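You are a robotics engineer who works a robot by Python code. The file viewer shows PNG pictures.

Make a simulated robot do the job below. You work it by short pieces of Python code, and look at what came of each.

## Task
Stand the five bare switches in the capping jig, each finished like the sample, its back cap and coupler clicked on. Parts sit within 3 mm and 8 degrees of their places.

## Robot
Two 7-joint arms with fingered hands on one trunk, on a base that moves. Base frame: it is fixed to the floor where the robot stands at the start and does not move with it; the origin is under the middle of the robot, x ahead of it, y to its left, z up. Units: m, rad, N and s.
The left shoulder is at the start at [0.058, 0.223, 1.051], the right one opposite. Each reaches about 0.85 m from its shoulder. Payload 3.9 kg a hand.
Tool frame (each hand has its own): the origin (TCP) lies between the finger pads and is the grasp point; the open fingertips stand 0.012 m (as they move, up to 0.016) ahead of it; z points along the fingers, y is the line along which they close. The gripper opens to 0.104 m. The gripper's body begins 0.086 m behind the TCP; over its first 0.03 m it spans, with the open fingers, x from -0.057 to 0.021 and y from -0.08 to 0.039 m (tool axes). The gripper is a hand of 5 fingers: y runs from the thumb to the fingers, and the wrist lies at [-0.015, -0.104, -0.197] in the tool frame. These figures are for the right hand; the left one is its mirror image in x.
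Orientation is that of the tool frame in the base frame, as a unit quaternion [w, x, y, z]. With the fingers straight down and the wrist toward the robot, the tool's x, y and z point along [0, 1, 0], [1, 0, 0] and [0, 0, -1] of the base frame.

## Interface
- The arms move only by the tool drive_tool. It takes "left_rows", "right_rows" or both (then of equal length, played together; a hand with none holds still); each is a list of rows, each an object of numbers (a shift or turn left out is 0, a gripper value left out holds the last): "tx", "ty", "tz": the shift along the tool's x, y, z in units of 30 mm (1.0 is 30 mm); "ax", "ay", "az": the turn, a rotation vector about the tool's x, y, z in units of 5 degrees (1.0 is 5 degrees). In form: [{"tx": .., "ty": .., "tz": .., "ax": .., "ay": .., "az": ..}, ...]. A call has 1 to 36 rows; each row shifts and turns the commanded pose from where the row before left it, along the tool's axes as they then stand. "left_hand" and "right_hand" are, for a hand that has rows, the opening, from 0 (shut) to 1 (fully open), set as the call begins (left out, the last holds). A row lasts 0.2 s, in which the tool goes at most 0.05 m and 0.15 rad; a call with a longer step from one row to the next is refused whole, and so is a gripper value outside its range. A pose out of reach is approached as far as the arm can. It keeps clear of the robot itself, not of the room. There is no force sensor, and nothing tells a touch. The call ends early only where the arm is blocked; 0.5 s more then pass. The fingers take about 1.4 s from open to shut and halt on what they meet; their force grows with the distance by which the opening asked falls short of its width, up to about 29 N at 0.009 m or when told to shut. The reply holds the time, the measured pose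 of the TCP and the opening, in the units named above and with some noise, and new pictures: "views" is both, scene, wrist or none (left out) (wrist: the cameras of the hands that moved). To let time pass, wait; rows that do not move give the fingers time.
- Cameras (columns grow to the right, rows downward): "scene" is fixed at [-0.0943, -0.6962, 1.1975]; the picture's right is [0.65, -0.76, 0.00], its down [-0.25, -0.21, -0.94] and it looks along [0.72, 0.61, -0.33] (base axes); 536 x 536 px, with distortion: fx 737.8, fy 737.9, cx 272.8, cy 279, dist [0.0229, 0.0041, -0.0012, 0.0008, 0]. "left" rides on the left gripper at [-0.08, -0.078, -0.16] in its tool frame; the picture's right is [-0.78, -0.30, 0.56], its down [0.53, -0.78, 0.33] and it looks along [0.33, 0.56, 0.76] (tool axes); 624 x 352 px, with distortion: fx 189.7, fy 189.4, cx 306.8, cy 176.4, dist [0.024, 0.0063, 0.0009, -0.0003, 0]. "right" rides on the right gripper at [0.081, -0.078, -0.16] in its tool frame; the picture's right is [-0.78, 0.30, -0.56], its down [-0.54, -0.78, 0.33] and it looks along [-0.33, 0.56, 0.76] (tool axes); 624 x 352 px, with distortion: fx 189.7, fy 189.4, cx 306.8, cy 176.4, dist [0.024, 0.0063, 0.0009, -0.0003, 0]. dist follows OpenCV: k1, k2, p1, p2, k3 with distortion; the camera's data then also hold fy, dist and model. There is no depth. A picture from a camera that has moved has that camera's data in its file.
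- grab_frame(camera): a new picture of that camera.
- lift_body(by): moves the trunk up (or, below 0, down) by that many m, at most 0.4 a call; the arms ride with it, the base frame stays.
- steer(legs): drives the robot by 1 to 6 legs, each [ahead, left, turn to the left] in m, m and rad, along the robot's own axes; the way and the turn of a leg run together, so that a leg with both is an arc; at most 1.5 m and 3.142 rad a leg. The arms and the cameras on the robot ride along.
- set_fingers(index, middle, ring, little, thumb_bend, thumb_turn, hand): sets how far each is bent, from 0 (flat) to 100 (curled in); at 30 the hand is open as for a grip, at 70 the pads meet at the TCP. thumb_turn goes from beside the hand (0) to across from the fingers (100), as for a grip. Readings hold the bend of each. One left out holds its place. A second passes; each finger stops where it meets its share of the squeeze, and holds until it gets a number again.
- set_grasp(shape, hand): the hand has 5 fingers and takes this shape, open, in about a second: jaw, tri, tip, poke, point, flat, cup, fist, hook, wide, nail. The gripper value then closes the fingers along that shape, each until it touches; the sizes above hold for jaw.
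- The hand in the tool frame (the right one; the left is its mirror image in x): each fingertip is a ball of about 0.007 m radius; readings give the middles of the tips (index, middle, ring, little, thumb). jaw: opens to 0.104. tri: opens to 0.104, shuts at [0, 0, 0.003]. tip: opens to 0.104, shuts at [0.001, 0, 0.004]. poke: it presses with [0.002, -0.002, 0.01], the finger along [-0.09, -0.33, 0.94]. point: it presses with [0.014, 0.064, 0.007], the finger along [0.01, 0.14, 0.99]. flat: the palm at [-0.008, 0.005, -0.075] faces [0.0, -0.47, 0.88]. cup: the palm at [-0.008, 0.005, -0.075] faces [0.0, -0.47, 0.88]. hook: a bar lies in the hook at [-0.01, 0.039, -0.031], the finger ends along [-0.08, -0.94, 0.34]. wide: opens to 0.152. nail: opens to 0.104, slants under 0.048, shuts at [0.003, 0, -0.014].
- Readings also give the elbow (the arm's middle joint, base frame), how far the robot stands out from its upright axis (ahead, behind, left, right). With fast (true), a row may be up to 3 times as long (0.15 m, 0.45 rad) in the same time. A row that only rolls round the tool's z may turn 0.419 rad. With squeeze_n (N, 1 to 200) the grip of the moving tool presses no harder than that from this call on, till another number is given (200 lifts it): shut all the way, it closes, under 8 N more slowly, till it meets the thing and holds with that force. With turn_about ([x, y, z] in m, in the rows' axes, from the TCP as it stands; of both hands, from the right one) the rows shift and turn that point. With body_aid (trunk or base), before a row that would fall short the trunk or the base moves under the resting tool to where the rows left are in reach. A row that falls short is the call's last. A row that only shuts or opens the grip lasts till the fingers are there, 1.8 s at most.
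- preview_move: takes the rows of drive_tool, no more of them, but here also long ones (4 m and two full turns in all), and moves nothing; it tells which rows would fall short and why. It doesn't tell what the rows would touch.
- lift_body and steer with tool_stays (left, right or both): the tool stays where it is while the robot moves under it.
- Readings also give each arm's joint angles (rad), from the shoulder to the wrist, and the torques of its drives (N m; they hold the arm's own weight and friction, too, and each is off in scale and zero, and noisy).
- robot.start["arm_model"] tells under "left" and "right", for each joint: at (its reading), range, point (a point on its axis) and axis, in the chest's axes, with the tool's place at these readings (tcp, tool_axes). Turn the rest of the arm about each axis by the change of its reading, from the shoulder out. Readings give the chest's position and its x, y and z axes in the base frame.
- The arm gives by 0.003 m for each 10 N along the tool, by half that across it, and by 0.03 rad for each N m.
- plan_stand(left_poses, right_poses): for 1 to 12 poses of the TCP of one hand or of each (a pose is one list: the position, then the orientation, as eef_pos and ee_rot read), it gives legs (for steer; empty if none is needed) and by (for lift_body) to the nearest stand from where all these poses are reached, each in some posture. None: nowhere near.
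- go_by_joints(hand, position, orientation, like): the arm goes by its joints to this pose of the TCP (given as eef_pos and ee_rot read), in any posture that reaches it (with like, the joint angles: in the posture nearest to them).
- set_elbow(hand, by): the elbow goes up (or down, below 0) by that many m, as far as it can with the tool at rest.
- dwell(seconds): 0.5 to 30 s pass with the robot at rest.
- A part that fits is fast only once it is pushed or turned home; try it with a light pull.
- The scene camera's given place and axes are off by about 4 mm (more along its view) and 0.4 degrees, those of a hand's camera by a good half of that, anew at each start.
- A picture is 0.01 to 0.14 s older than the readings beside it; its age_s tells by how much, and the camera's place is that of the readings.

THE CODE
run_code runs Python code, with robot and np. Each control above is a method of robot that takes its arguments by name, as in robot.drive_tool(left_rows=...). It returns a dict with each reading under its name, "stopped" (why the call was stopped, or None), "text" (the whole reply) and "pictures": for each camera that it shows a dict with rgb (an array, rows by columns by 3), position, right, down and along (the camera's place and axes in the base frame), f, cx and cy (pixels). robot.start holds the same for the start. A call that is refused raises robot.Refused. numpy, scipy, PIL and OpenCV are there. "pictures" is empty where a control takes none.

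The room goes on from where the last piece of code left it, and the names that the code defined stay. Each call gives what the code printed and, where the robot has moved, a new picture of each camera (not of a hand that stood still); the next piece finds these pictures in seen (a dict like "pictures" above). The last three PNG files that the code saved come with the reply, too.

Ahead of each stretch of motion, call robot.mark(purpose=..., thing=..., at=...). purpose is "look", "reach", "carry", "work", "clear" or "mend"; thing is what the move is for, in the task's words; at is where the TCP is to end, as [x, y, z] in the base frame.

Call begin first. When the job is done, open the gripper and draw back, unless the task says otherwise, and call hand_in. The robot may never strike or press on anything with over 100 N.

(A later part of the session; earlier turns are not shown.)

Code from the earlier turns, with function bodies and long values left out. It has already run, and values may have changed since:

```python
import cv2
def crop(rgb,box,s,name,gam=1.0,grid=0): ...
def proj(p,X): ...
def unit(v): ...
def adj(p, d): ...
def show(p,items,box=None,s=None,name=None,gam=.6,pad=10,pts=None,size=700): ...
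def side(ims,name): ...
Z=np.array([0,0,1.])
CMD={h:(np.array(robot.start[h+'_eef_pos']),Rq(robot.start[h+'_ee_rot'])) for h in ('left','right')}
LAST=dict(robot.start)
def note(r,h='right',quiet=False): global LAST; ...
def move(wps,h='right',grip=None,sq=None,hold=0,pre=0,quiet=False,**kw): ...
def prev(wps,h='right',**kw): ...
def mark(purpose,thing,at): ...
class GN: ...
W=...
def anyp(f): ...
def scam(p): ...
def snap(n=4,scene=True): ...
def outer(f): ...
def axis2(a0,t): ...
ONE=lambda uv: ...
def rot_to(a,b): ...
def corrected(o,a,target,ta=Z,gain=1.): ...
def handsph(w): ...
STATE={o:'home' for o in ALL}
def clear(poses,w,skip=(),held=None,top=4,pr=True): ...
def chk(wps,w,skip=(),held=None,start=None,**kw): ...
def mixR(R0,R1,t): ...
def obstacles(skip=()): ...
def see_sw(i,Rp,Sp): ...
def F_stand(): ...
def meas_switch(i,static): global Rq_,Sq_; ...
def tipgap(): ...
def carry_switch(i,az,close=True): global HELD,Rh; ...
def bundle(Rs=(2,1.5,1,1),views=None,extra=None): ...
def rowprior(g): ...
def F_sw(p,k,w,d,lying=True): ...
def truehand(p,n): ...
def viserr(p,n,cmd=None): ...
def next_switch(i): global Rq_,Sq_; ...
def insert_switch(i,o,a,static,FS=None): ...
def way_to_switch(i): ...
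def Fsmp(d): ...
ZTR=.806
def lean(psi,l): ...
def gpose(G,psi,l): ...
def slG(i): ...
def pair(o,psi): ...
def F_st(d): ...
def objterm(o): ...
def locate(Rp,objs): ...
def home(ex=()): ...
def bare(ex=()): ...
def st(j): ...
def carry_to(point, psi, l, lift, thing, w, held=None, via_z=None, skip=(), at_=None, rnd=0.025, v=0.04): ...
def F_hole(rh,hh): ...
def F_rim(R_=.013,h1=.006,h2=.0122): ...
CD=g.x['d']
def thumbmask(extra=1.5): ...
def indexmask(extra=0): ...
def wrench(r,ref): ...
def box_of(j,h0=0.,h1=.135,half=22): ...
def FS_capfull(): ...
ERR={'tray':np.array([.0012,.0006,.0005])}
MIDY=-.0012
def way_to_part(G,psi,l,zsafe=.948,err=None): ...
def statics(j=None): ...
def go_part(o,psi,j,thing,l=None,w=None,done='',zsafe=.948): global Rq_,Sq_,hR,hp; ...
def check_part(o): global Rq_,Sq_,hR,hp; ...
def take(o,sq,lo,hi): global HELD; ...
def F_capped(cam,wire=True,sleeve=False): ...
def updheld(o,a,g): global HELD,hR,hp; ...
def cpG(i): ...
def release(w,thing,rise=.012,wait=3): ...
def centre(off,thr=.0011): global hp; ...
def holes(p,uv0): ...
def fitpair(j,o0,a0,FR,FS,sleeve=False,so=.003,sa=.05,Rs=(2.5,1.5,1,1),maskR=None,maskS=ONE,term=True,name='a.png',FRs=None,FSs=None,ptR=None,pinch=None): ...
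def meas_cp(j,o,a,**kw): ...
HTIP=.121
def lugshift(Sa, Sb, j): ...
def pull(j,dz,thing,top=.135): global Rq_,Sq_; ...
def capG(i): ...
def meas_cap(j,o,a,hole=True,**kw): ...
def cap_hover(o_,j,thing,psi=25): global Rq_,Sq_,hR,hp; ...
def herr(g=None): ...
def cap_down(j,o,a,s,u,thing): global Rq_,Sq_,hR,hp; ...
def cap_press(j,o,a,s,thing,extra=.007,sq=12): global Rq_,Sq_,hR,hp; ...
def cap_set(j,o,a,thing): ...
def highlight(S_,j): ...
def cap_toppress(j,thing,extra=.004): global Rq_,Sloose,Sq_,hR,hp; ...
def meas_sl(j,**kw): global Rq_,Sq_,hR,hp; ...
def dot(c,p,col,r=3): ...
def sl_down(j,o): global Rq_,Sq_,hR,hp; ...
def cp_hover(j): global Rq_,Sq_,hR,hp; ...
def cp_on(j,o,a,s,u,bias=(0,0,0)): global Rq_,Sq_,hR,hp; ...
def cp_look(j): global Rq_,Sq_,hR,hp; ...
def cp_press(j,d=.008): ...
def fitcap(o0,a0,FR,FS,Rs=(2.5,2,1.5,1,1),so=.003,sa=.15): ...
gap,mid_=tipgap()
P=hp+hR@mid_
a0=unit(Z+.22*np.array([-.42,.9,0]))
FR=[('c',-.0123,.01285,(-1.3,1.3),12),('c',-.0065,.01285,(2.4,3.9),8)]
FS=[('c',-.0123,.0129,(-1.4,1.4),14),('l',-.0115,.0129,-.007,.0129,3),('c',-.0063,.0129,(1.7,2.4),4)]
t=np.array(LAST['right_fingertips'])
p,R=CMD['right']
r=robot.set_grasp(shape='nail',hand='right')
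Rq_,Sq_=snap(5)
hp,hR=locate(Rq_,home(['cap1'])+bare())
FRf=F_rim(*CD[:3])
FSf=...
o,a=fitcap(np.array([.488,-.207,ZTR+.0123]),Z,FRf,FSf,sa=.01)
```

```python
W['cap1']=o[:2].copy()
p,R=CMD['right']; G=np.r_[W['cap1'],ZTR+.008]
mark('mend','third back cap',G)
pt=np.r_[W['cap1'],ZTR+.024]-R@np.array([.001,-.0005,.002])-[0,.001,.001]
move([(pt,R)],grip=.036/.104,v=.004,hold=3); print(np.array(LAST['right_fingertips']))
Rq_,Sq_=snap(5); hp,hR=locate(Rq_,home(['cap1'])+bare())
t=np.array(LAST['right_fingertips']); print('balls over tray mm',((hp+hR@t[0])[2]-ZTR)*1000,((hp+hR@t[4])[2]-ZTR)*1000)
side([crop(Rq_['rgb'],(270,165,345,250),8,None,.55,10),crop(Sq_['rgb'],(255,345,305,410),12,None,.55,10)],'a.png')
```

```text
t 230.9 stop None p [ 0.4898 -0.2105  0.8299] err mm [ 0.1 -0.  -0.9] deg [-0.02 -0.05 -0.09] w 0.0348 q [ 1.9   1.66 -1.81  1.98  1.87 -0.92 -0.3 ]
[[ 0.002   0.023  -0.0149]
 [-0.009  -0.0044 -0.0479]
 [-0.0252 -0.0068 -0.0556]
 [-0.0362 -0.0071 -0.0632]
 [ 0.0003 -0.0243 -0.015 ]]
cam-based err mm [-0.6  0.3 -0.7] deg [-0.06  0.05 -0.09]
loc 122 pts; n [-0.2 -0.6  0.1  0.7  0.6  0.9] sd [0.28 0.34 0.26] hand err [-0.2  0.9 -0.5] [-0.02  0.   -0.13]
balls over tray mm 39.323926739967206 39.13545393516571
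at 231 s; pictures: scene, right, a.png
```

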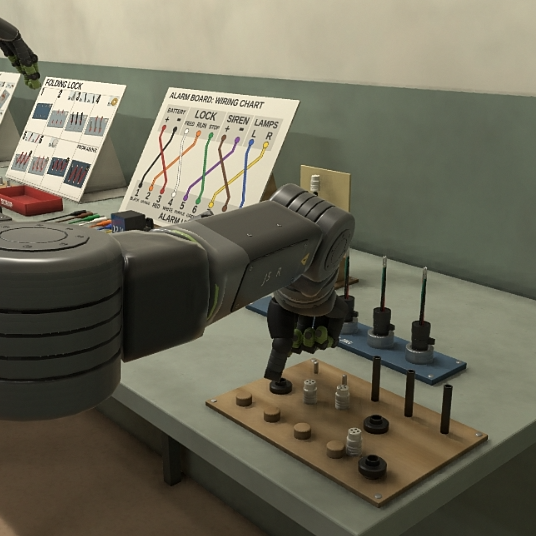

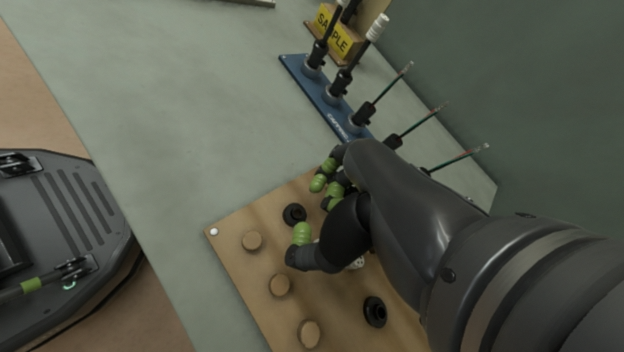

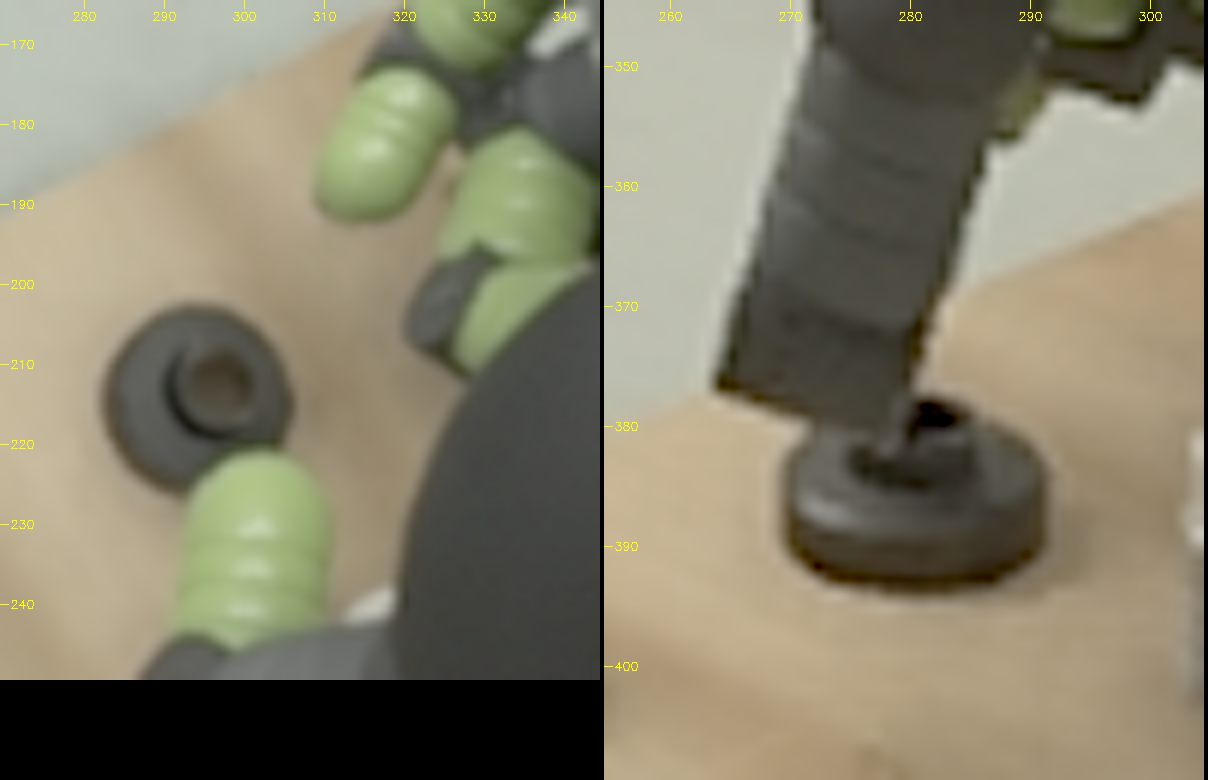

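```python
_handsph=handsph; SHAPE='nail'
def handsph(w):
    P,Rr,N=_handsph(w)
    if SHAPE=='nail':
        h=w/2; P=P.copy(); Rr=Rr.copy()
        for n,v,r in (('thT',(0,-h-.006,-.015),.0075),('thD',(0,-h-.017,-.017),.009),('thIP',(0,-h-.028,-.021),.011),('thP',(0,-(h+.028+.044)/2,-.037),.011),('ixT',(.002,h+.005,-.015),.007),('ixD',(.003,h+.021,-.023),.009),('ixP',(.006,h+.03,-.042),.009)):
            P[N.index(n)]=v; Rr[N.index(n)]=r
    return P,Rr,N
NM=np.array([.0012,-.0006,-.015])
import io,contextlib
def cl(po,w,skip):
    b=io.StringIO()
    with contextlib.redirect_stdout(b): clear(po,w,skip=skip,top=3)
    return b.getvalue().strip()[10:]
for l in (10,14,17):
    for psi in (25,40,55,70):
        R_=lean(psi,l); pg=np.r_[W['cap1'],ZTR+.008]-R_@NM
        print('tray',l,psi,cl([(pg,R_)],.036,('cap1','table')))
for l in (10,14,17):
    for psi in (15,25,35,45):
        R_=lean(psi,l); po=[(st(2)+[0,0,.0429+.008+dz]-R_@NM,R_) for dz in np.arange(0,.08,.005)]
        print('jig',l,psi,cl(po,.026,('table','st2')),'| lead tip in tool',(R_.T@(st(2)+[0,0,HTIP]-po[0][0])).round(4))
```

```text
tray 10 25 cp0-rD 0.9 @0, post-thIP 2.3 @0, cp2-lD 18.3 @0 of 1
tray 10 40 post-thIP 4.2 @0, cp0-rD 8.3 @0, cp2-lD 25.3 @0 of 1
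tray 10 55 cp0-thP 3.2 @0, post-thIP 12.9 @0, cp2-thP 32.4 @0 of 1
tray 10 70 cp0-thIP -6.2 @0, cp2-thP 22.5 @0, post-thIP 24.2 @0 of 1
tray 14 25 cp0-rD 0.4 @0, post-thIP 2.1 @0, cp2-lD 16.1 @0 of 1
tray 14 40 post-thIP 4.4 @0, cp0-rD 8.3 @0, cp2-lD 23.8 @0 of 1
tray 14 55 cp0-thP 1.8 @0, post-thIP 13.2 @0, cp2-thMP 30.4 @0 of 1
tray 14 70 cp0-thIP -6.5 @0, cp2-thP 21.3 @0, post-thIP 24.5 @0 of 1
tray 17 25 cp0-rD 0.1 @0, post-thIP 2.0 @0, cp2-lD 14.8 @0 of 1
tray 17 40 post-thIP 4.5 @0, cp0-rD 8.3 @0, cp2-lD 23.0 @0 of 1
tray 17 55 cp0-thP 0.8 @0, post-thIP 13.4 @0, cp2-thMP 28.5 @0 of 1
tray 17 70 cp0-thIP -6.8 @0, cp2-thP 20.4 @0, post-thIP 24.8 @0 of 1
jig 10 15 st3-palm -0.8 @0, ring2-thT 28.6 @0, st1-ixD 37.0 @0 of 16 | lead tip in tool [ 0.0134 -0.0006 -0.084 ]
jig 10 25 st3-palm 0.9 @0, ring2-thT 28.6 @0, st1-ixD 31.0 @0 of 16 | lead tip in tool [ 0.0134 -0.0006 -0.084 ]
jig 10 35 st3-thenar 4.7 @0, st1-ixD 25.2 @0, ring2-thT 28.6 @0 of 16 | lead tip in tool [ 0.0134 -0.0006 -0.084 ]
jig 10 45 st3-thenar -2.7 @0, st1-ixD 19.5 @0, ring2-thT 28.6 @0 of 16 | lead tip in tool [ 0.0134 -0.0006 -0.084 ]
jig 14 15 st3-palm -4.3 @0, ring2-thT 28.5 @0, st4-palm 32.9 @0 of 16 | lead tip in tool [ 0.0182 -0.0006 -0.083 ]
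jig 14 25 st3-palm -0.0 @0, ring2-thT 28.5 @0, st4-palm 29.3 @0 of 16 | lead tip in tool [ 0.0182 -0.0006 -0.083 ]
jig 14 35 st3-thenar -0.7 @0, st1-ixD 25.7 @0, st4-cuff 26.9 @0 of 16 | lead tip in tool [ 0.0182 -0.0006 -0.083 ]
jig 14 45 st3-thenar -7.9 @0, st1-ixD 20.0 @0, st4-cuff 24.9 @0 of 16 | lead tip in tool [ 0.0182 -0.0006 -0.083 ]
jig 17 15 st3-palm -5.0 @0, st4-palm 27.0 @0, ring2-thT 28.5 @0 of 16 | lead tip in tool [ 0.0217 -0.0006 -0.082 ]
jig 17 25 st3-palm -0.8 @0, st4-palm 24.1 @0, ring2-thT 28.5 @0 of 16 | lead tip in tool [ 0.0217 -0.0006 -0.082 ]
jig 17 35 st3-thenar -4.8 @0, st4-cuff 21.4 @0, st1-ixD 26.1 @0 of 16 | lead tip in tool [ 0.0217 -0.0006 -0.082 ]
jig 17 45 st3-thenar -11.5 @0, st1-ixD 20.4 @0, st4-cuff 20.7 @0 of 16 | lead tip in tool [ 0.0217 -0.0006 -0.082 ]
at 231 s; pictures: none, as the robot has not moved
```

```python
def overlay(p,box,s,w,names=None):
    P,Rr,N=handsph(w); a=crop(p['rgb'],box,s,None,.55,10)
    for X,r,n in zip(P,Rr,N):
        if names and n not in names: continue
        Xw=hp+hR@X; q=proj(p,Xw); d=(Xw-p['position'])@p['along']
        cv2.circle(a,(int((q[0]-box[0]+.5)*s),int((q[1]-box[1]+.5)*s)),int(p['f']*r/d*s),(255,0,0),1); cv2.putText(a,n,(int((q[0]-box[0]+.5)*s),int((q[1]-box[1]+.5)*s)),0,.4,(255,255,0),1)
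    return a
nm=['thT','thD','thIP','thP','ixT','ixD','ixP','mD','mP','rP','rD','lP','lD']
side([overlay(adj(Rq_,W['R']+locate.n),(270,130,380,290),6,.036,nm),overlay(scam(Sq_),(250,310,345,410),9,.036,nm)],'a.png')
```

```text
at 231 s; pictures: a.png
```

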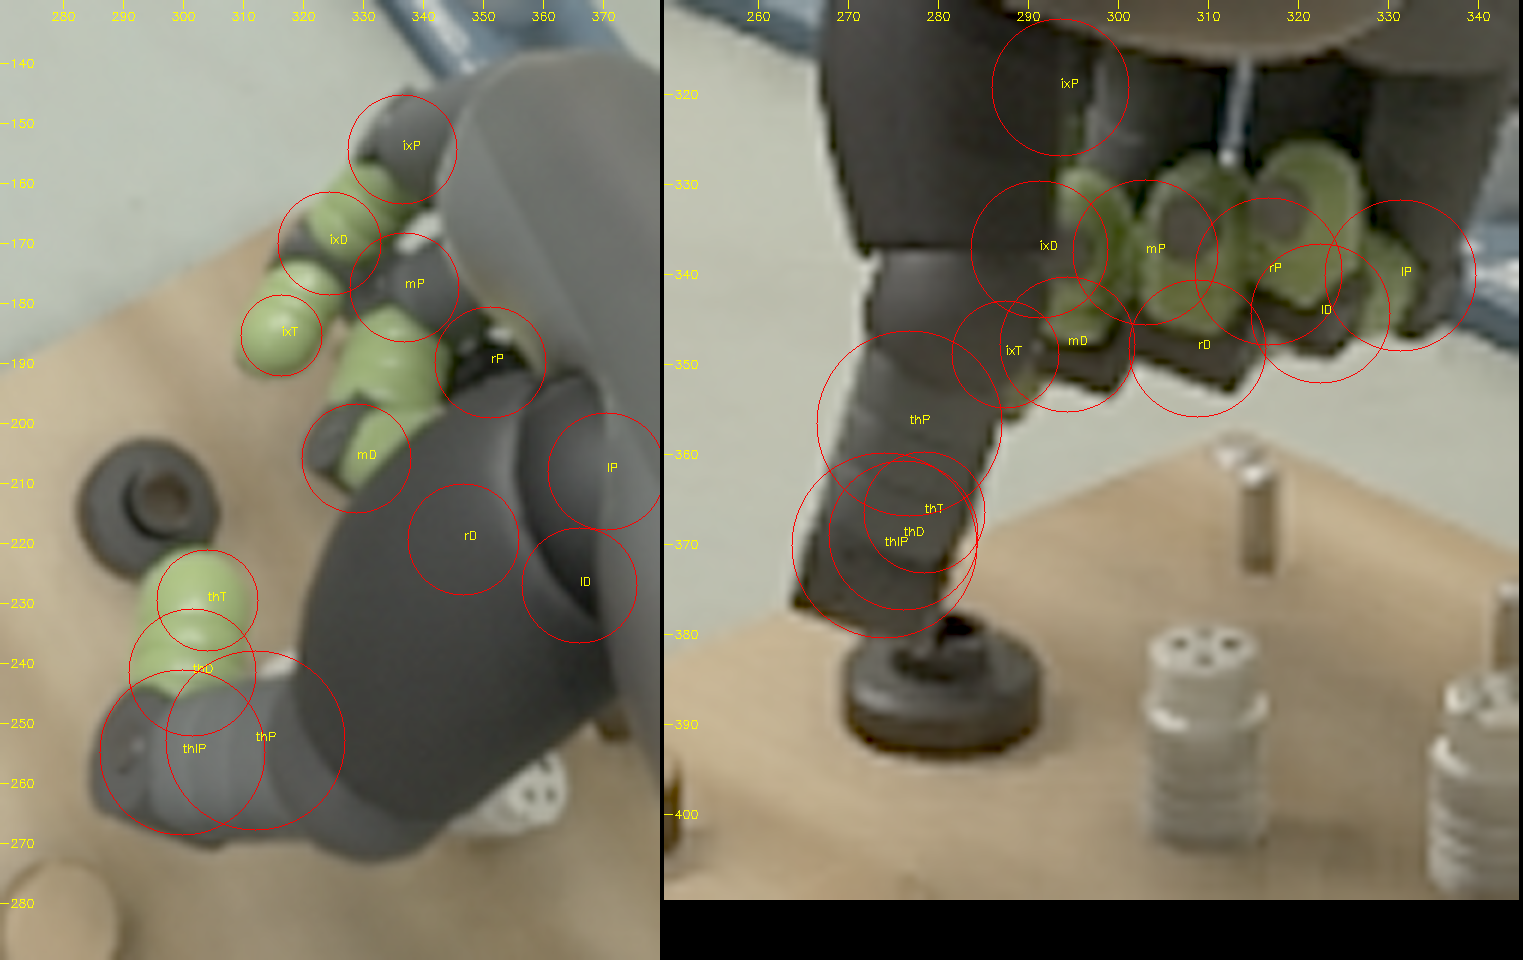

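```python
p,R=CMD['right']; Rn=lean(40,0); pg=np.r_[W['cap1'],ZTR+.007]-Rn@NM-[-.0004,.0008,.0008]
wps=[(pg+[0,0,.018],Rn),(pg,Rn)]
c=chk(wps,.036,skip=('cap1','table'),rnd=.004); t=prev(wps,rnd=.004)
if c>.001 and 'every row' in t:
    ref=dict(LAST); mark('mend','third back cap',pg); move(wps,v=.007,rnd=.004); print(wrench(LAST,ref))
    Rq_,Sq_=snap(4); hp,hR=locate(Rq_,home(['cap1'])+bare()); t=np.array(LAST['right_fingertips'])
    print('balls over tray mm',((hp+hR@t[0])[2]-ZTR)*1000,((hp+hR@t[4])[2]-ZTR)*1000,'cap - pinch',(hR.T@(np.r_[W['cap1'],ZTR+.007]-hp)-tipgap()[1])*1000)
    side([crop(Rq_['rgb'],(280,165,355,270),7,None,.55,10),crop(Sq_['rgb'],(250,355,315,420),11,None,.55,10)],'a.png')
```

```text
clear mm: post-thIP 3.6 @19, cp0-rD 8.9 @19, cp2-lD 29.1 @19, sl2-lP 41.2 @0 of 20
5 rows: every row is in reach
right fingertips at the last pose, as now bent (base frame): [[0.506, -0.193, 0.813], [0.493, -0.219, 0.846], [0.501, -0.233, 0.854], [0.507, -0.242, 0.861], [0.47, -0.225, 0.814]]
t 232.7 stop None p [ 0.4904 -0.21    0.7993] err mm [ 0.1 -0.2  2.1] deg [-0.1  -0.21 -0.05] w 0.0362 q [ 1.84  1.63 -1.84  1.98  1.85 -0.85 -0.61]
[ 0.6 -0.5  4.4]
cam-based err mm [-0.8 -0.3 -0. ] deg [ 0.01 -0.1  -0.14]
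loc 84 pts; n [ 0.4 -1.4 -0.8  1.3  0.8 -1.1] sd [0.26 0.33 0.26] hand err [-0.4  0.8  1.5] [ 0.01 -0.18 -0.06]
balls over tray mm 5.637607273671574 7.807663671234644 cap - pinch [-0.2223  0.5137 -0.2757]
at 233 s; pictures: scene, right, a.png
```

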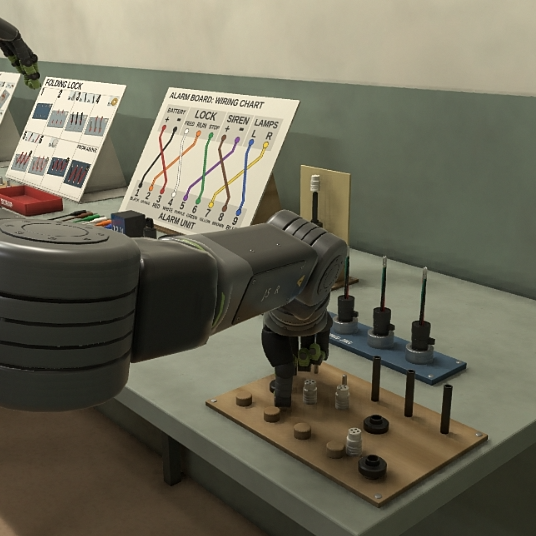

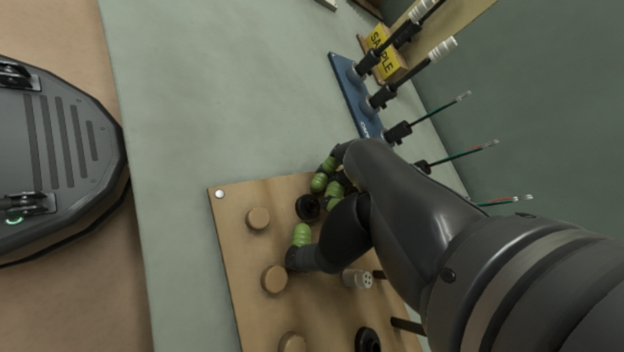

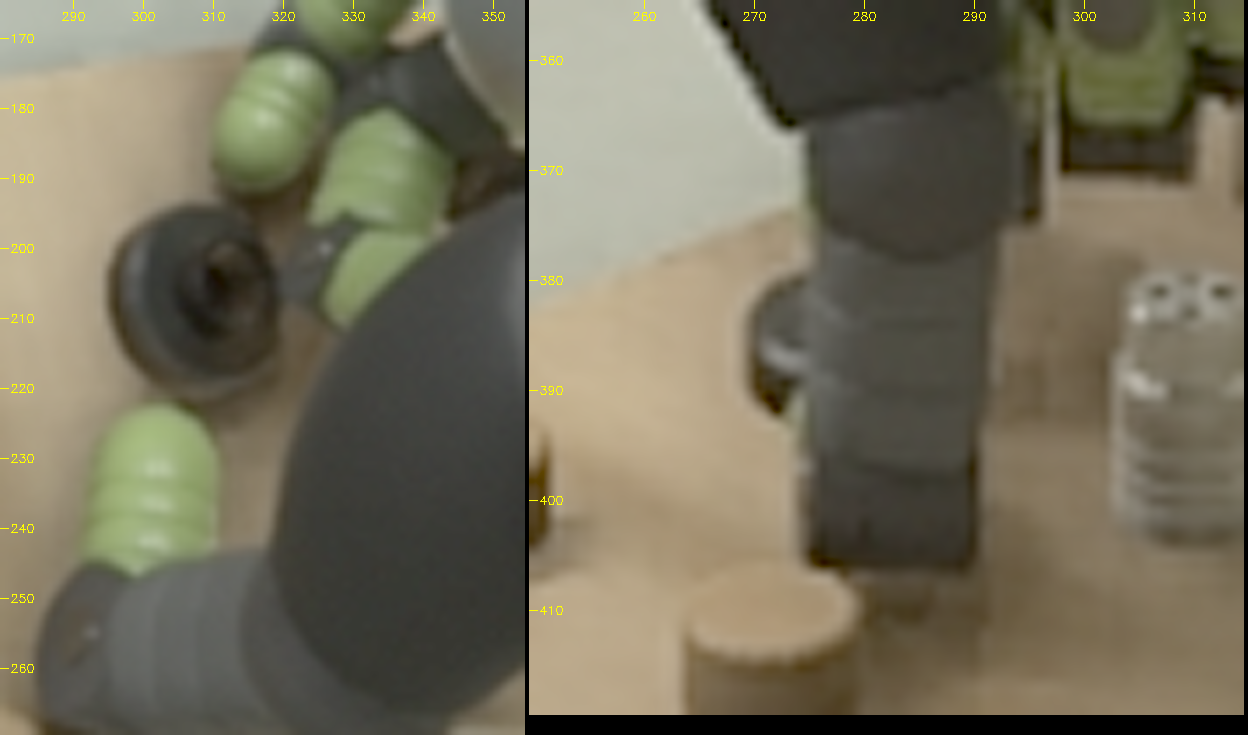

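```python
move([],grip=0,sq=5,hold=1); print(tipgap(),LAST['right_fingertips'][0],LAST['right_fingertips'][4])
gap,mid_=tipgap()
if .028<gap<.042:
    p,R=CMD['right']; move([(p+[0,0,.024],R)],v=.008); print(tipgap(),LAST['right_fingertips'][0],LAST['right_fingertips'][4])
Rq_,Sq_=snap(6); hp,hR=locate(Rq_,home(['cap1'])+bare())
side([crop(Rq_['rgb'],(280,165,355,270),7,None,.55,10),crop(Sq_['rgb'],(250,340,315,420),9,None,.55,10)],'b.png')
```

```text
t 233.5 stop None p [ 0.4907 -0.2091  0.7993] err mm [0.4 0.7 2.1] deg [ 0.06 -0.15 -0.05] w 0.0255 q [ 1.84  1.62 -1.84  1.98  1.85 -0.85 -0.61]
(np.float64(0.0395), array([ 0.0026, -0.0016, -0.0145])) [0.003, 0.0181, -0.0142] [0.0022, -0.0214, -0.0147]
t 234.9 stop None p [ 0.4901 -0.21    0.8213] err mm [-0.2 -0.2  0.1] deg [-0.05 -0.1  -0.05] w 0.021 q [ 1.86  1.64 -1.79  2.    1.86 -0.92 -0.58]
(np.float64(0.0361), array([ 0.0033, -0.0009, -0.0139])) [0.0036, 0.0171, -0.0126] [0.003, -0.019, -0.0151]
cam-based err mm [-1.2  1.   0.4] deg [ 0.07 -0.02 -0.02]
loc 109 pts; n [ 0.6 -0.6  0.5  0.5  0.5 -0. ] sd [0.27 0.33 0.25] hand err [-0.2  1.4  0.7] [ 0.08 -0.06 -0.02]
at 235 s; pictures: scene, right, b.png
```

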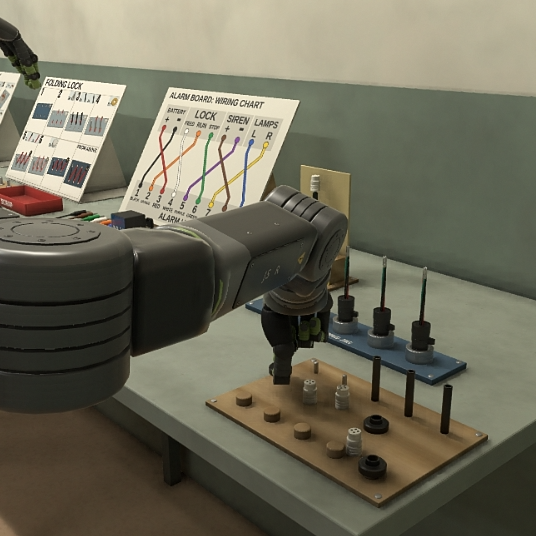

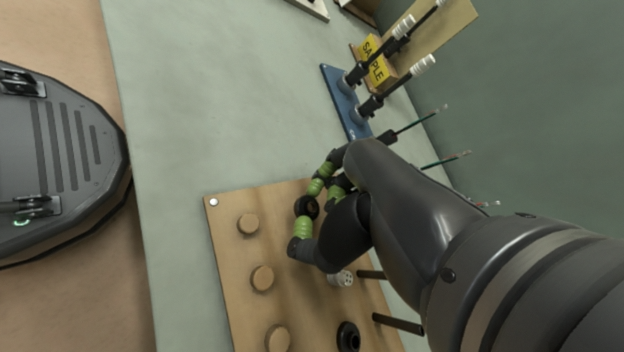

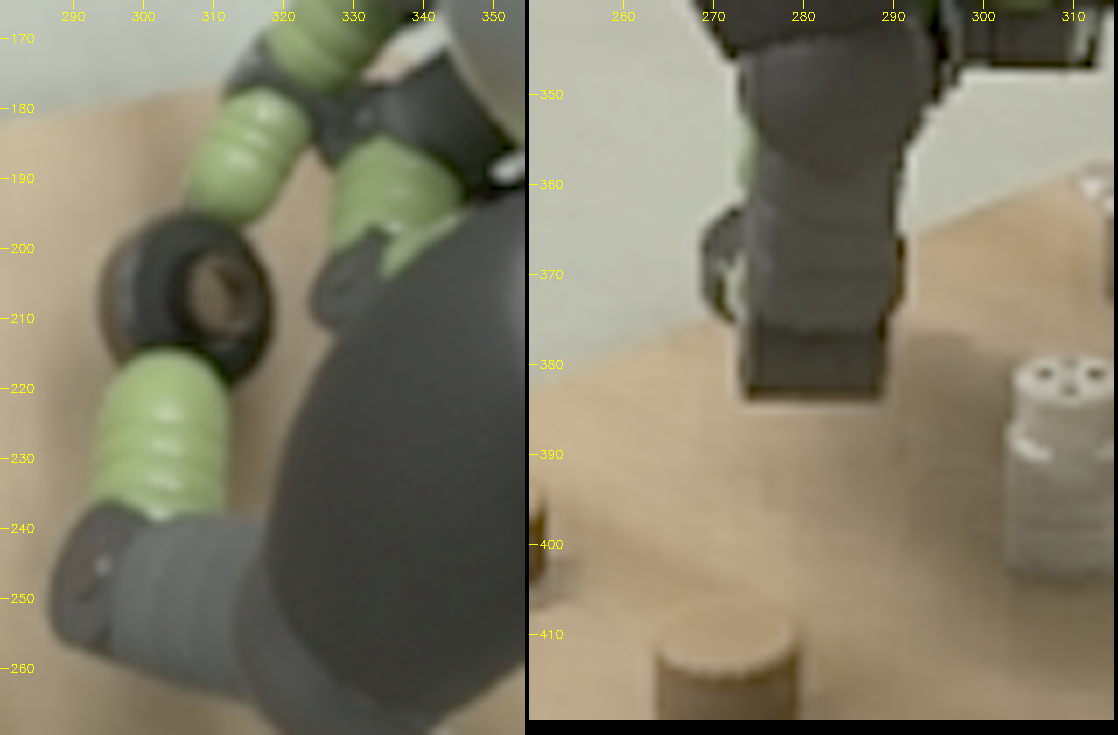

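```python
def fitcapN(o0,a0,FR,FS,name='a.png',mask=None):
    g=GN(); g.var('o',o0,.002); g.var('t',[0,0],.1); g.var('br',[0],.15); g.var('bs',[0],.15)
    cam=adj(Rq_,W['R']+locate.n); gap,mid_=tipgap()
    g.res(['o','t'],lambda o,t:((hR.T@(o-axis2(a0,t)*.008-hp))[1]-mid_[1])/.0008)
    g.edge(['o','t'],lambda o,t:(cam,o,axis2(a0,t),FR),'R','br',mask=mask or ONE)
    if FS: g.edge(['o','t'],lambda o,t:(scam(Sq_),o,axis2(a0,t),FS),'S','bs',mask=ONE)
    g.solve((2.5,2,1.5,1,1)); o=g.x['o']; a=axis2(a0,g.x['t'])
    print([(t['n'],round(t['rms'],2)) for t in g.T],'o',o,(g.sd['o']*1000).round(2),'a',a,np.degrees(g.sd['t']).round(1),'tool',hR.T@(o-hp),hR.T@a)
    side([show(cam,[(o,a,FR+[('c',0,.0043,(-3.1,3.1),14)])],pad=8,size=650,pts=o),show(scam(Sq_),[(o,a,FS or FSf)],pad=8,size=650,pts=o)],name); return o,a
gap,mid_=tipgap(); P=hp+hR@mid_
FRn=[('c',-.0123,.01285,(-1.0,.9),10),('c',-.0065,.01285,(2.0,4.0),10),('l',-.0115,.01285,-.007,.01285,2,(1,))]
FRn=FRn[:2]
FSn=[('l',-.0115,.0129,-.007,.0129,3),('c',-.0123,.0129,(-1.5,-.9),3),('c',-.0063,.0129,(-2.2,-1.7),3)]
o,a=fitcapN(P+[0,0,.006],Z,FRn,FSn)
def fitpost(xy):
    g=GN(); g.var('xy',xy,.003); g.var('d',[.009,.010],[.002,.003]); g.var('br',[0],.15); g.var('bs',[0],.15)
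    cam=adj(Rq_,W['R']+locate.n)
    F=lambda d:[anyp(('c',0,d[0],(-1.3,1.3),12)),anyp(('c',d[1],d[0],(-1.3,1.3),12)),anyp(('l',.002,d[0],d[1]-.002,d[0],2)),anyp(('c',d[1],d[0],(1.8,4.5),10))]
    g.edge(['xy','d'],lambda xy,d:(cam,np.r_[xy,ZTR],Z,F(d)),'R','br',mask=ONE); g.edge(['xy','d'],lambda xy,d:(scam(Sq_),np.r_[xy,ZTR],Z,F(d)),'S','bs',mask=ONE)
    g.solve((3,2,1.5,1,1)); xy=g.x['xy']; d=g.x['d']; print([(t['n'],round(t['rms'],2)) for t in g.T],'post',xy,g.sd['xy']*1000,d)
    side([show(cam,[(np.r_[xy,ZTR],Z,F(d))],pad=8,size=500),show(scam(Sq_),[(np.r_[xy,ZTR],Z,F(d))],pad=8,size=500)],'b.png'); return xy,d
pxy,pd=fitpost(W['cap0'])
```

```text
Traceback (most recent call last):
  File "code118", line 14, in <module>
    o,a=fitcapN(P+[0,0,.006],Z,FRn,FSn)
        ~~~~~~~^^^^^^^^^^^^^^^^^^^^^^^^
  File "code118", line 8, in fitcapN
    print([(t['n'],round(t['rms'],2)) for t in g.T],'o',o,(g.sd['o']*1000).round(2),'a',a,np.degrees(g.sd['t']).round(1),'tool',hR.T@(o-hp),hR.T@a)
            ~^^^^^
KeyError: 'n'
at 235 s; pictures: none, as the robot has not moved
```

```python
def fitcapN(o0,a0,FR,FS,name='a.png',mask=None):
    g=GN(); g.var('o',o0,.002); g.var('t',[0,0],.1); g.var('br',[0],.15); g.var('bs',[0],.15)
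    cam=adj(Rq_,W['R']+locate.n); gap,mid_=tipgap()
    g.res(['o','t'],lambda o,t:((hR.T@(o-axis2(a0,t)*.008-hp))[1]-mid_[1])/.0008)
    g.edge(['o','t'],lambda o,t:(cam,o,axis2(a0,t),FR),'R','br',mask=mask or ONE)
    if FS: g.edge(['o','t'],lambda o,t:(scam(Sq_),o,axis2(a0,t),FS),'S','bs',mask=ONE)
    g.solve((2.5,2,1.5,1,1)); o=g.x['o']; a=axis2(a0,g.x['t'])
    print([(t['n'],round(t['rms'],2)) for t in g.T if 'n' in t],'o',o,(g.sd['o']*1000).round(2),'a',a,np.degrees(g.sd['t']).round(1),'tool',hR.T@(o-hp),hR.T@a)
    side([show(cam,[(o,a,FR+[('c',0,.0043,(-3.1,3.1),14)])],pad=8,size=650,pts=o),show(scam(Sq_),[(o,a,FS or FSf)],pad=8,size=650,pts=o)],name); return o,a
o,a=fitcapN(P+[0,0,.006],Z,FRn,FSn)
def fitpost(xy):
    g=GN(); g.var('xy',xy,.003); g.var('d',[.009,.010],[.002,.003]); g.var('br',[0],.15); g.var('bs',[0],.15)
    cam=adj(Rq_,W['R']+locate.n)
    F=lambda d:[anyp(('c',0,d[0],(-1.3,1.3),12)),anyp(('c',d[1],d[0],(-1.3,1.3),12)),anyp(('l',.002,d[0],d[1]-.002,d[0],2)),anyp(('c',d[1],d[0],(1.8,4.5),10))]
    g.edge(['xy','d'],lambda xy,d:(cam,np.r_[xy,ZTR],Z,F(d)),'R','br',mask=ONE); g.edge(['xy','d'],lambda xy,d:(scam(Sq_),np.r_[xy,ZTR],Z,F(d)),'S','bs',mask=ONE)
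    g.solve((3,2,1.5,1,1)); xy=g.x['xy']; d=g.x['d']; print([(t['n'],round(t['rms'],2)) for t in g.T],'post',xy,g.sd['xy']*1000,d)
    side([show(cam,[(np.r_[xy,ZTR],Z,F(d))],pad=8,size=500),show(scam(Sq_),[(np.r_[xy,ZTR],Z,F(d))],pad=8,size=500)],'b.png'); return xy,d
pxy,pd=fitpost(W['cap0'])
```

```text
[(16, np.float64(0.11)), (12, np.float64(0.09))] o [ 0.4876 -0.2082  0.84  ] [0.45 0.51 0.35] a [-0.05   -0.0068  0.9987] [2.  2.6] tool [ 0.0017 -0.0018 -0.0181] [ 0.0273 -0.0409 -0.9988]
[(34, np.float64(0.26)), (32, np.float64(0.32))] post [ 0.4374 -0.1981] [0.177  0.1416] [0.0085 0.009 ]
at 235 s; pictures: a.png, b.png
```

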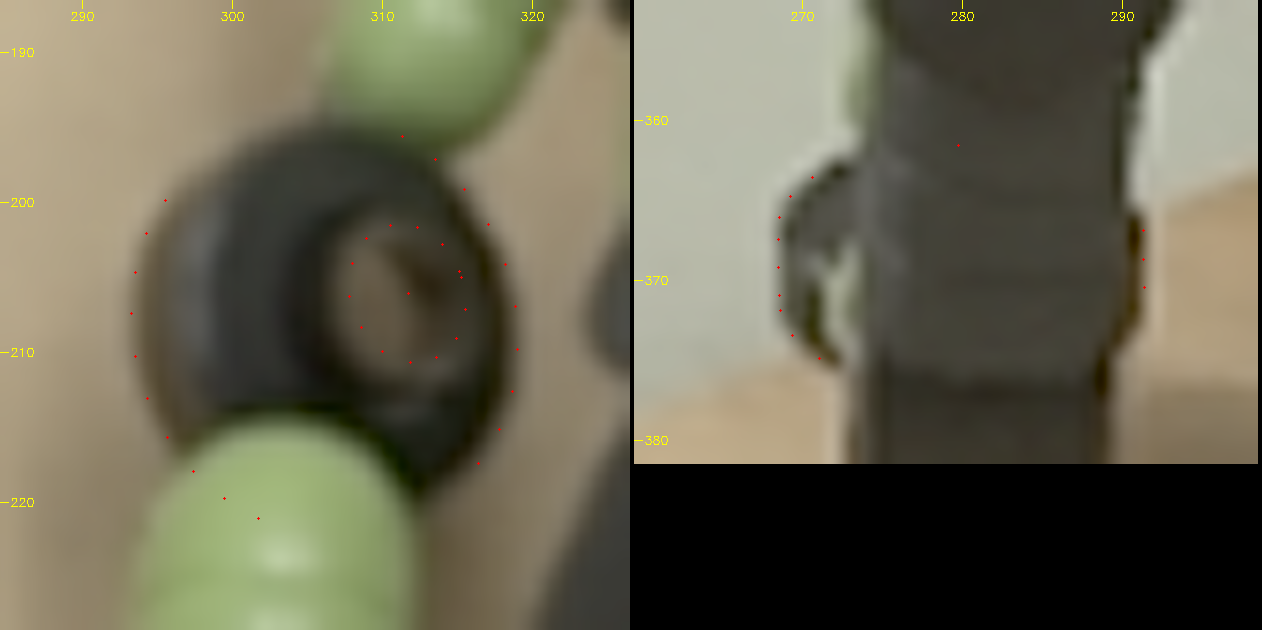

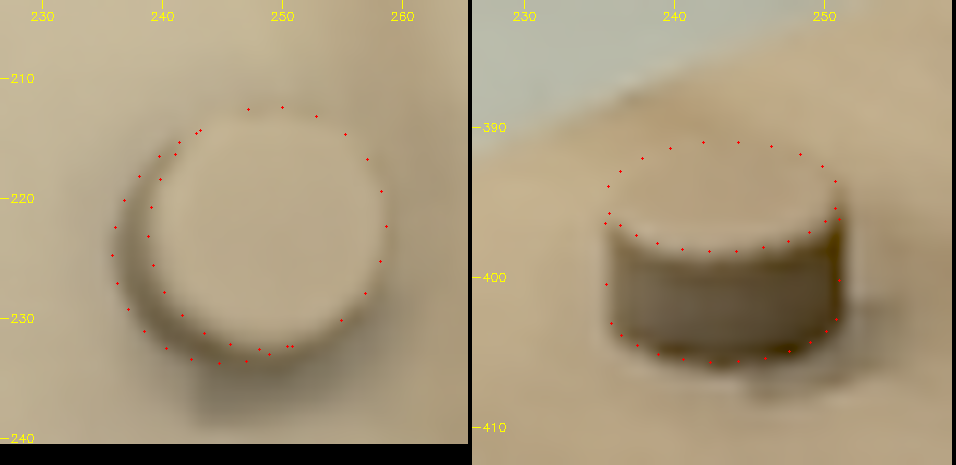

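```python
def to_post(o,a,pxy,thing):
    global Rq_,Sq_,hp,hR
    ob=o-a*.0123; pc,Rc_=corrected(ob,a,np.r_[pxy,ob[2]],gain=.6); pe=pc+[0,0,ZTR+.0052-ob[2]]
    wps=[(pc,Rc_),(pe,Rc_)]
    c=chk(wps,.026,skip=('cap1','cap3','table'),rnd=.005); t=prev(wps,rnd=.005)
    return wps
STATE['cap1']='gone'
wps=to_post(o,a,pxy,'third back cap')
```

```text
clear mm: post-thD 13.0 @13, cp0-lP 17.0 @13, cp2-lD 43.3 @0, sl2-lD 55.7 @0 of 14
4 rows: every row is in reach
right fingertips at the last pose, as now bent (base frame): [[0.451, -0.186, 0.818], [0.444, -0.208, 0.862], [0.452, -0.222, 0.869], [0.46, -0.231, 0.874], [0.424, -0.21, 0.821]]
at 235 s; pictures: scene
```

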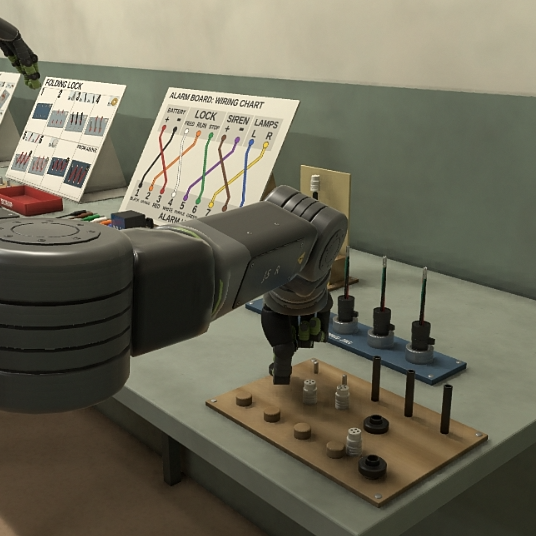

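```python
mark('carry','third back cap',wps[-1][0]); o_t=hR.T@(o-hp); a_t=hR.T@a
move(wps,v=.012,rnd=.004)
Rq_,Sq_=snap(5); hp,hR=locate(Rq_,home()+bare())
o,a=fitcapN(hp+hR@o_t,hR@a_t,FRn,FSn); print('skirt - post foot',(o-a*.0123-np.r_[pxy,ZTR])*1000,tipgap())
```

```text
t 236.9 stop None p [ 0.439  -0.1987  0.8049] err mm [-0.3  1.1  0.3] deg [ 0.14 -0.29 -0.06] w 0.0208 q [ 1.85  1.78 -1.81  2.14  1.82 -0.92 -0.57]
cam-based err mm [-0.3  1.2  1.3] deg [ 0.2  -0.22 -0.08]
loc 106 pts; n [-0.2 -0.3  0.1  0.3  0.3  0. ] sd [0.3  0.38 0.28] hand err [-0.2  1.6  1.3] [ 0.21 -0.24 -0.08]
[(13, np.float64(0.19)), (12, np.float64(0.23))] o [ 0.4371 -0.1979  0.8241] [0.54 0.61 0.42] a [-0.0251 -0.0179  0.9995] [3.1 3. ] tool [ 0.0018 -0.0017 -0.0181] [ 0.0186 -0.0508 -0.9985]
skirt - post foot [-0.0175  0.4425  5.8132] (np.float64(0.0361), array([ 0.0033, -0.0009, -0.0139]))
at 237 s; pictures: scene, right, a.png
```

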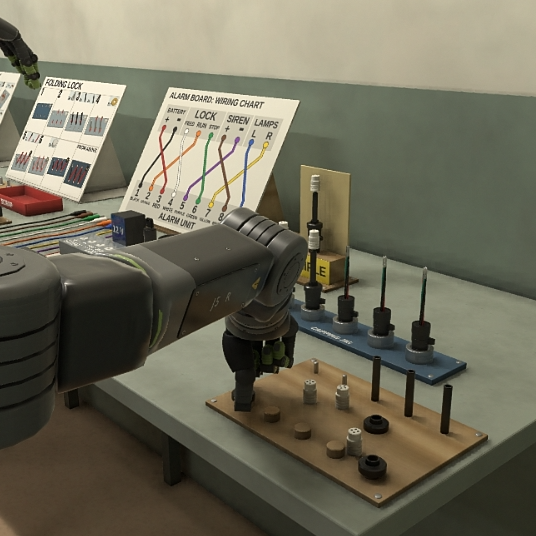

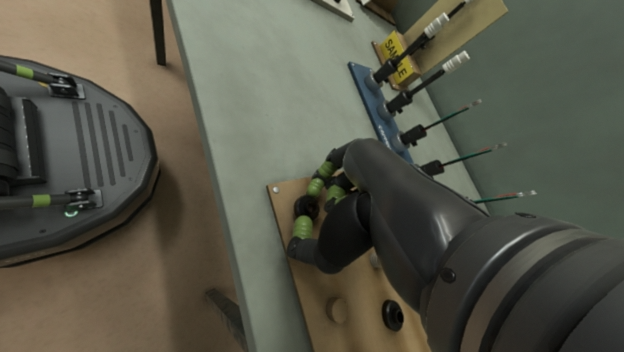

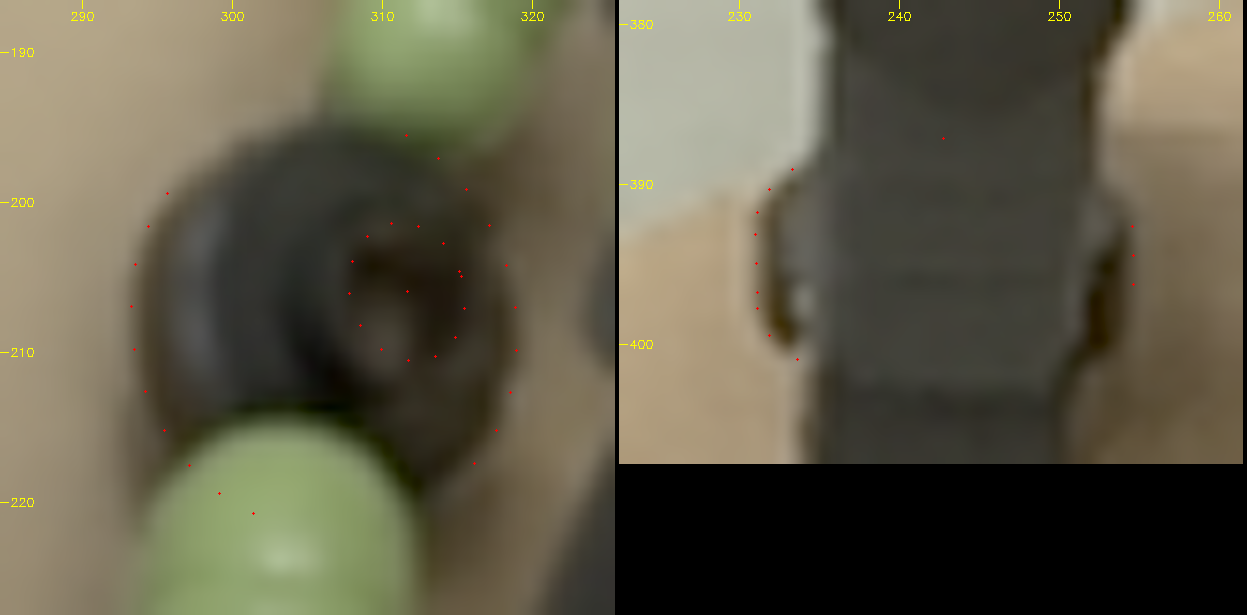

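```python
W['cap0']=pxy.copy()+[0,.0003]; STATE['cap0']='home'
G=capG(0); pg,Rg=gpose(G,25,10); pg=pg-Rg[:,1]*MIDY-ERR['tray']
SHAPE='tip'; c=clear([(pg,Rg)],.104,skip=('cap0','table')); SHAPE='nail'
p,R=CMD['right']; wps=[(p+[0,0,.006],R),(pg,Rg)]
c2=chk(wps,.044,skip=('table',),rnd=.003); t=prev(wps,rnd=.003); print(G,pg,ERR)
if min(c,c2)>.001 and 'every row' in t:
    mark('reach','third back cap',pg)
    move(wps,grip=.044/.104,pre=3,v=.006,rnd=.003)
    r=robot.set_grasp(shape='tip',hand='right'); note(r); SHAPE='tip'
    Rq_,Sq_=snap(5); hp,hR=locate(Rq_,home(['cap0'])+bare())
    o,a=fitcap(np.r_[pxy,.8228],Z,FRf,[('c',-.0123,.0129,(.0,1.4),8),('l',-.0115,.0129,-.007,.0129,3,(1,)),('c',-.0063,.0129,(1.7,2.4),4)],sa=.02)
    W['cap0']=o[:2].copy(); off=hR.T@(capG(0)-hp)-np.array([.0005,-.001,.003]); print('part - pinch',off*1000)
```

```text
clear mm: cp0-lP 16.6 @0, post-rD 29.0 @0, cp2-lP 41.7 @0, sl2-palm 72.6 @0 of 1
clear mm: cap0-mD 8.7 @0, post-thD 15.4 @0, cp0-lP 16.6 @16, cp2-lP 41.7 @16 of 17
4 rows: every row is in reach
right fingertips at the last pose, as now bent (base frame): [[0.453, -0.19, 0.833], [0.443, -0.217, 0.874], [0.448, -0.233, 0.878], [0.453, -0.245, 0.882], [0.421, -0.207, 0.835]]
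[ 0.4374 -0.1978  0.8156] [ 0.4381 -0.1987  0.8188] {'tray': array([0.0006, 0.0008, 0.0004])}
t 239.8 stop None p [ 0.4378 -0.1991  0.8193] err mm [-0.3 -0.4  0.5] deg [-0.08 -0.14 -0.25] w 0.0428 q [ 1.83  1.82 -1.77  2.14  1.84 -0.9  -0.3 ]
t 240.7 stop None p [ 0.4378 -0.199   0.8191] err mm [-0.3 -0.3  0.3] deg [-0.24 -0.18 -0.09] w 0.0966 q [ 1.83  1.82 -1.77  2.14  1.84 -0.9  -0.3 ]
cam-based err mm [0.  0.1 1.2] deg [-0.21 -0.2  -0.01]
loc 111 pts; n [-0.  -0.   0.6 -0.3  0.1  0.2] sd [0.31 0.38 0.25] hand err [0.4 0.1 0.6] [-0.21 -0.19 -0.03]
[(25, np.float64(0.18)), (11, np.float64(0.2))] o [ 0.4369 -0.1987  0.8233] [0.3  0.27 0.44] a [-0.0016 -0.0024  1.    ] [1.1 1.1]
part - pinch [-0.5842 -0.4703  0.8338]
at 241 s; pictures: scene, right, a.png
```

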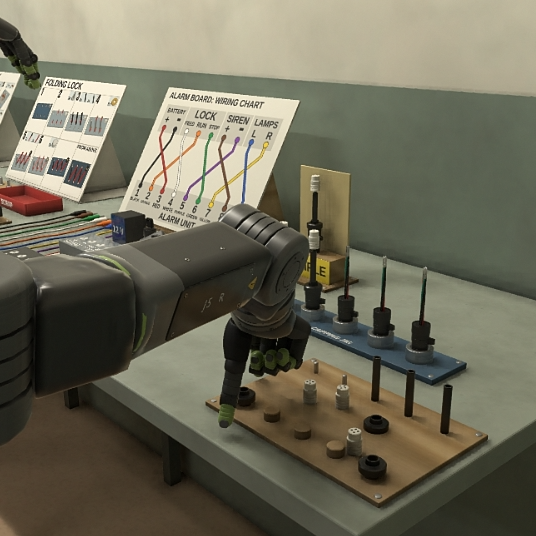

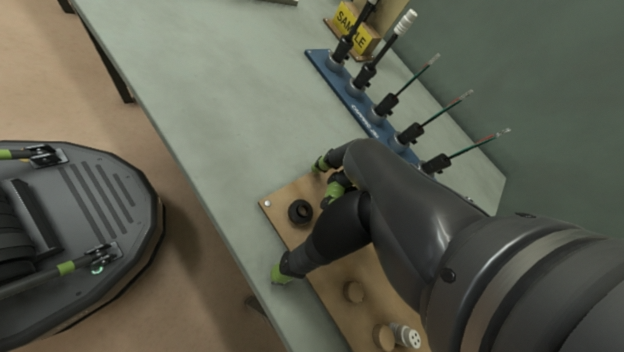

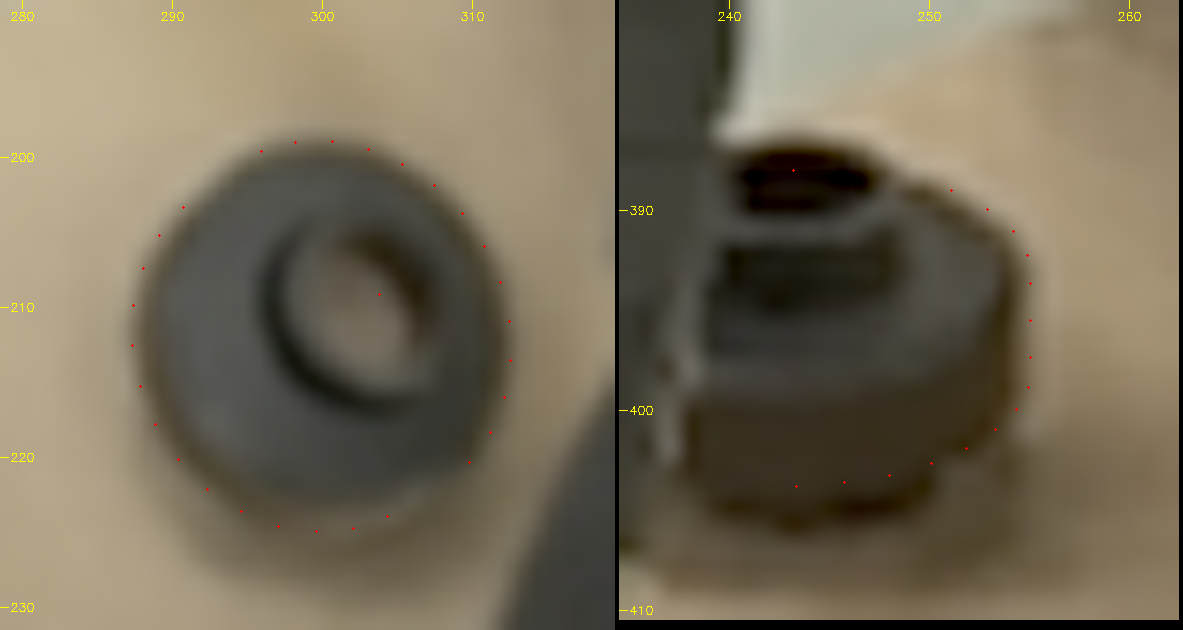

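```python
j=2
if take('cap0',8,.033,.041):
    res=cap_hover('cap0',2,'third back cap')
    if res: o,a,s,u=res
```

```text
t 245.4 stop None p [ 0.438  -0.199   0.8192] err mm [-0.1 -0.3  0.4] deg [-0.24 -0.18 -0.09] w 0.02 q [ 1.83  1.82 -1.77  2.14  1.84 -0.9  -0.3 ]
tips 0.0361 [ 0.0009 -0.0027  0.0036] [0.0012, 0.0153, 0.004] [0.0006, -0.0208, 0.0031]
clear mm: st2-held 6.4 @63, post-thT 26.8 @0, cp0-lP 30.9 @0, st1-ixT 38.7 @63 of 64
10 rows: every row is in reach
right fingertips at the last pose, as now bent (base frame): [[0.69, -0.157, 0.94], [0.681, -0.182, 0.994], [0.685, -0.2, 1.0], [0.69, -0.211, 1.004], [0.658, -0.174, 0.941]]
t 247.9 stop None p [ 0.6777 -0.165   0.9441] err mm [0.  0.7 0.9] deg [-0.05  0.16  0.02] w 0.0195 q [ 1.98  1.04 -1.65  1.4   1.94 -1.11 -0.18]
cam-based err mm [-0.3  1.6  0.6] deg [0.02 0.06 0.09]
loc 117 pts; n [ 0.3 -0.1  0.4 -0.2  0.1  0.1] sd [0.36 0.34 0.37] hand err [0.1 1.4 0.5] [0.02 0.06 0.07]
[0.0012, 0.0153, 0.004] [0.0006, -0.0208, 0.0031] [0.3071, -0.3048, 1.0918]
objR:35/0.15 objS:13/0.18 swR:14/0.22 swS:34/0.32 n [ 0.3 -0.2  0.2 -0.3  0.2  0.1] hand err [0.1 1.4 0.6] [0.01 0.07 0.07]
part [ 0.6742 -0.1659  0.9475] sd [0.33 0.27 0.37] axis [-0.0431 -0.0088  0.999 ] [1.28 1.35] | switch [ 0.05  0.03 -0.01] axis [ 0.0003 -0.0004  1.    ]
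cap - tip (mm) [-0.4774  0.4692 10.0775]
in hand {'o': array([ 0.0006, -0.004 , -0.0036]), 'a': array([ 0.1795, -0.0423, -0.9828])}
at 248 s; pictures: scene, right, a.png
```

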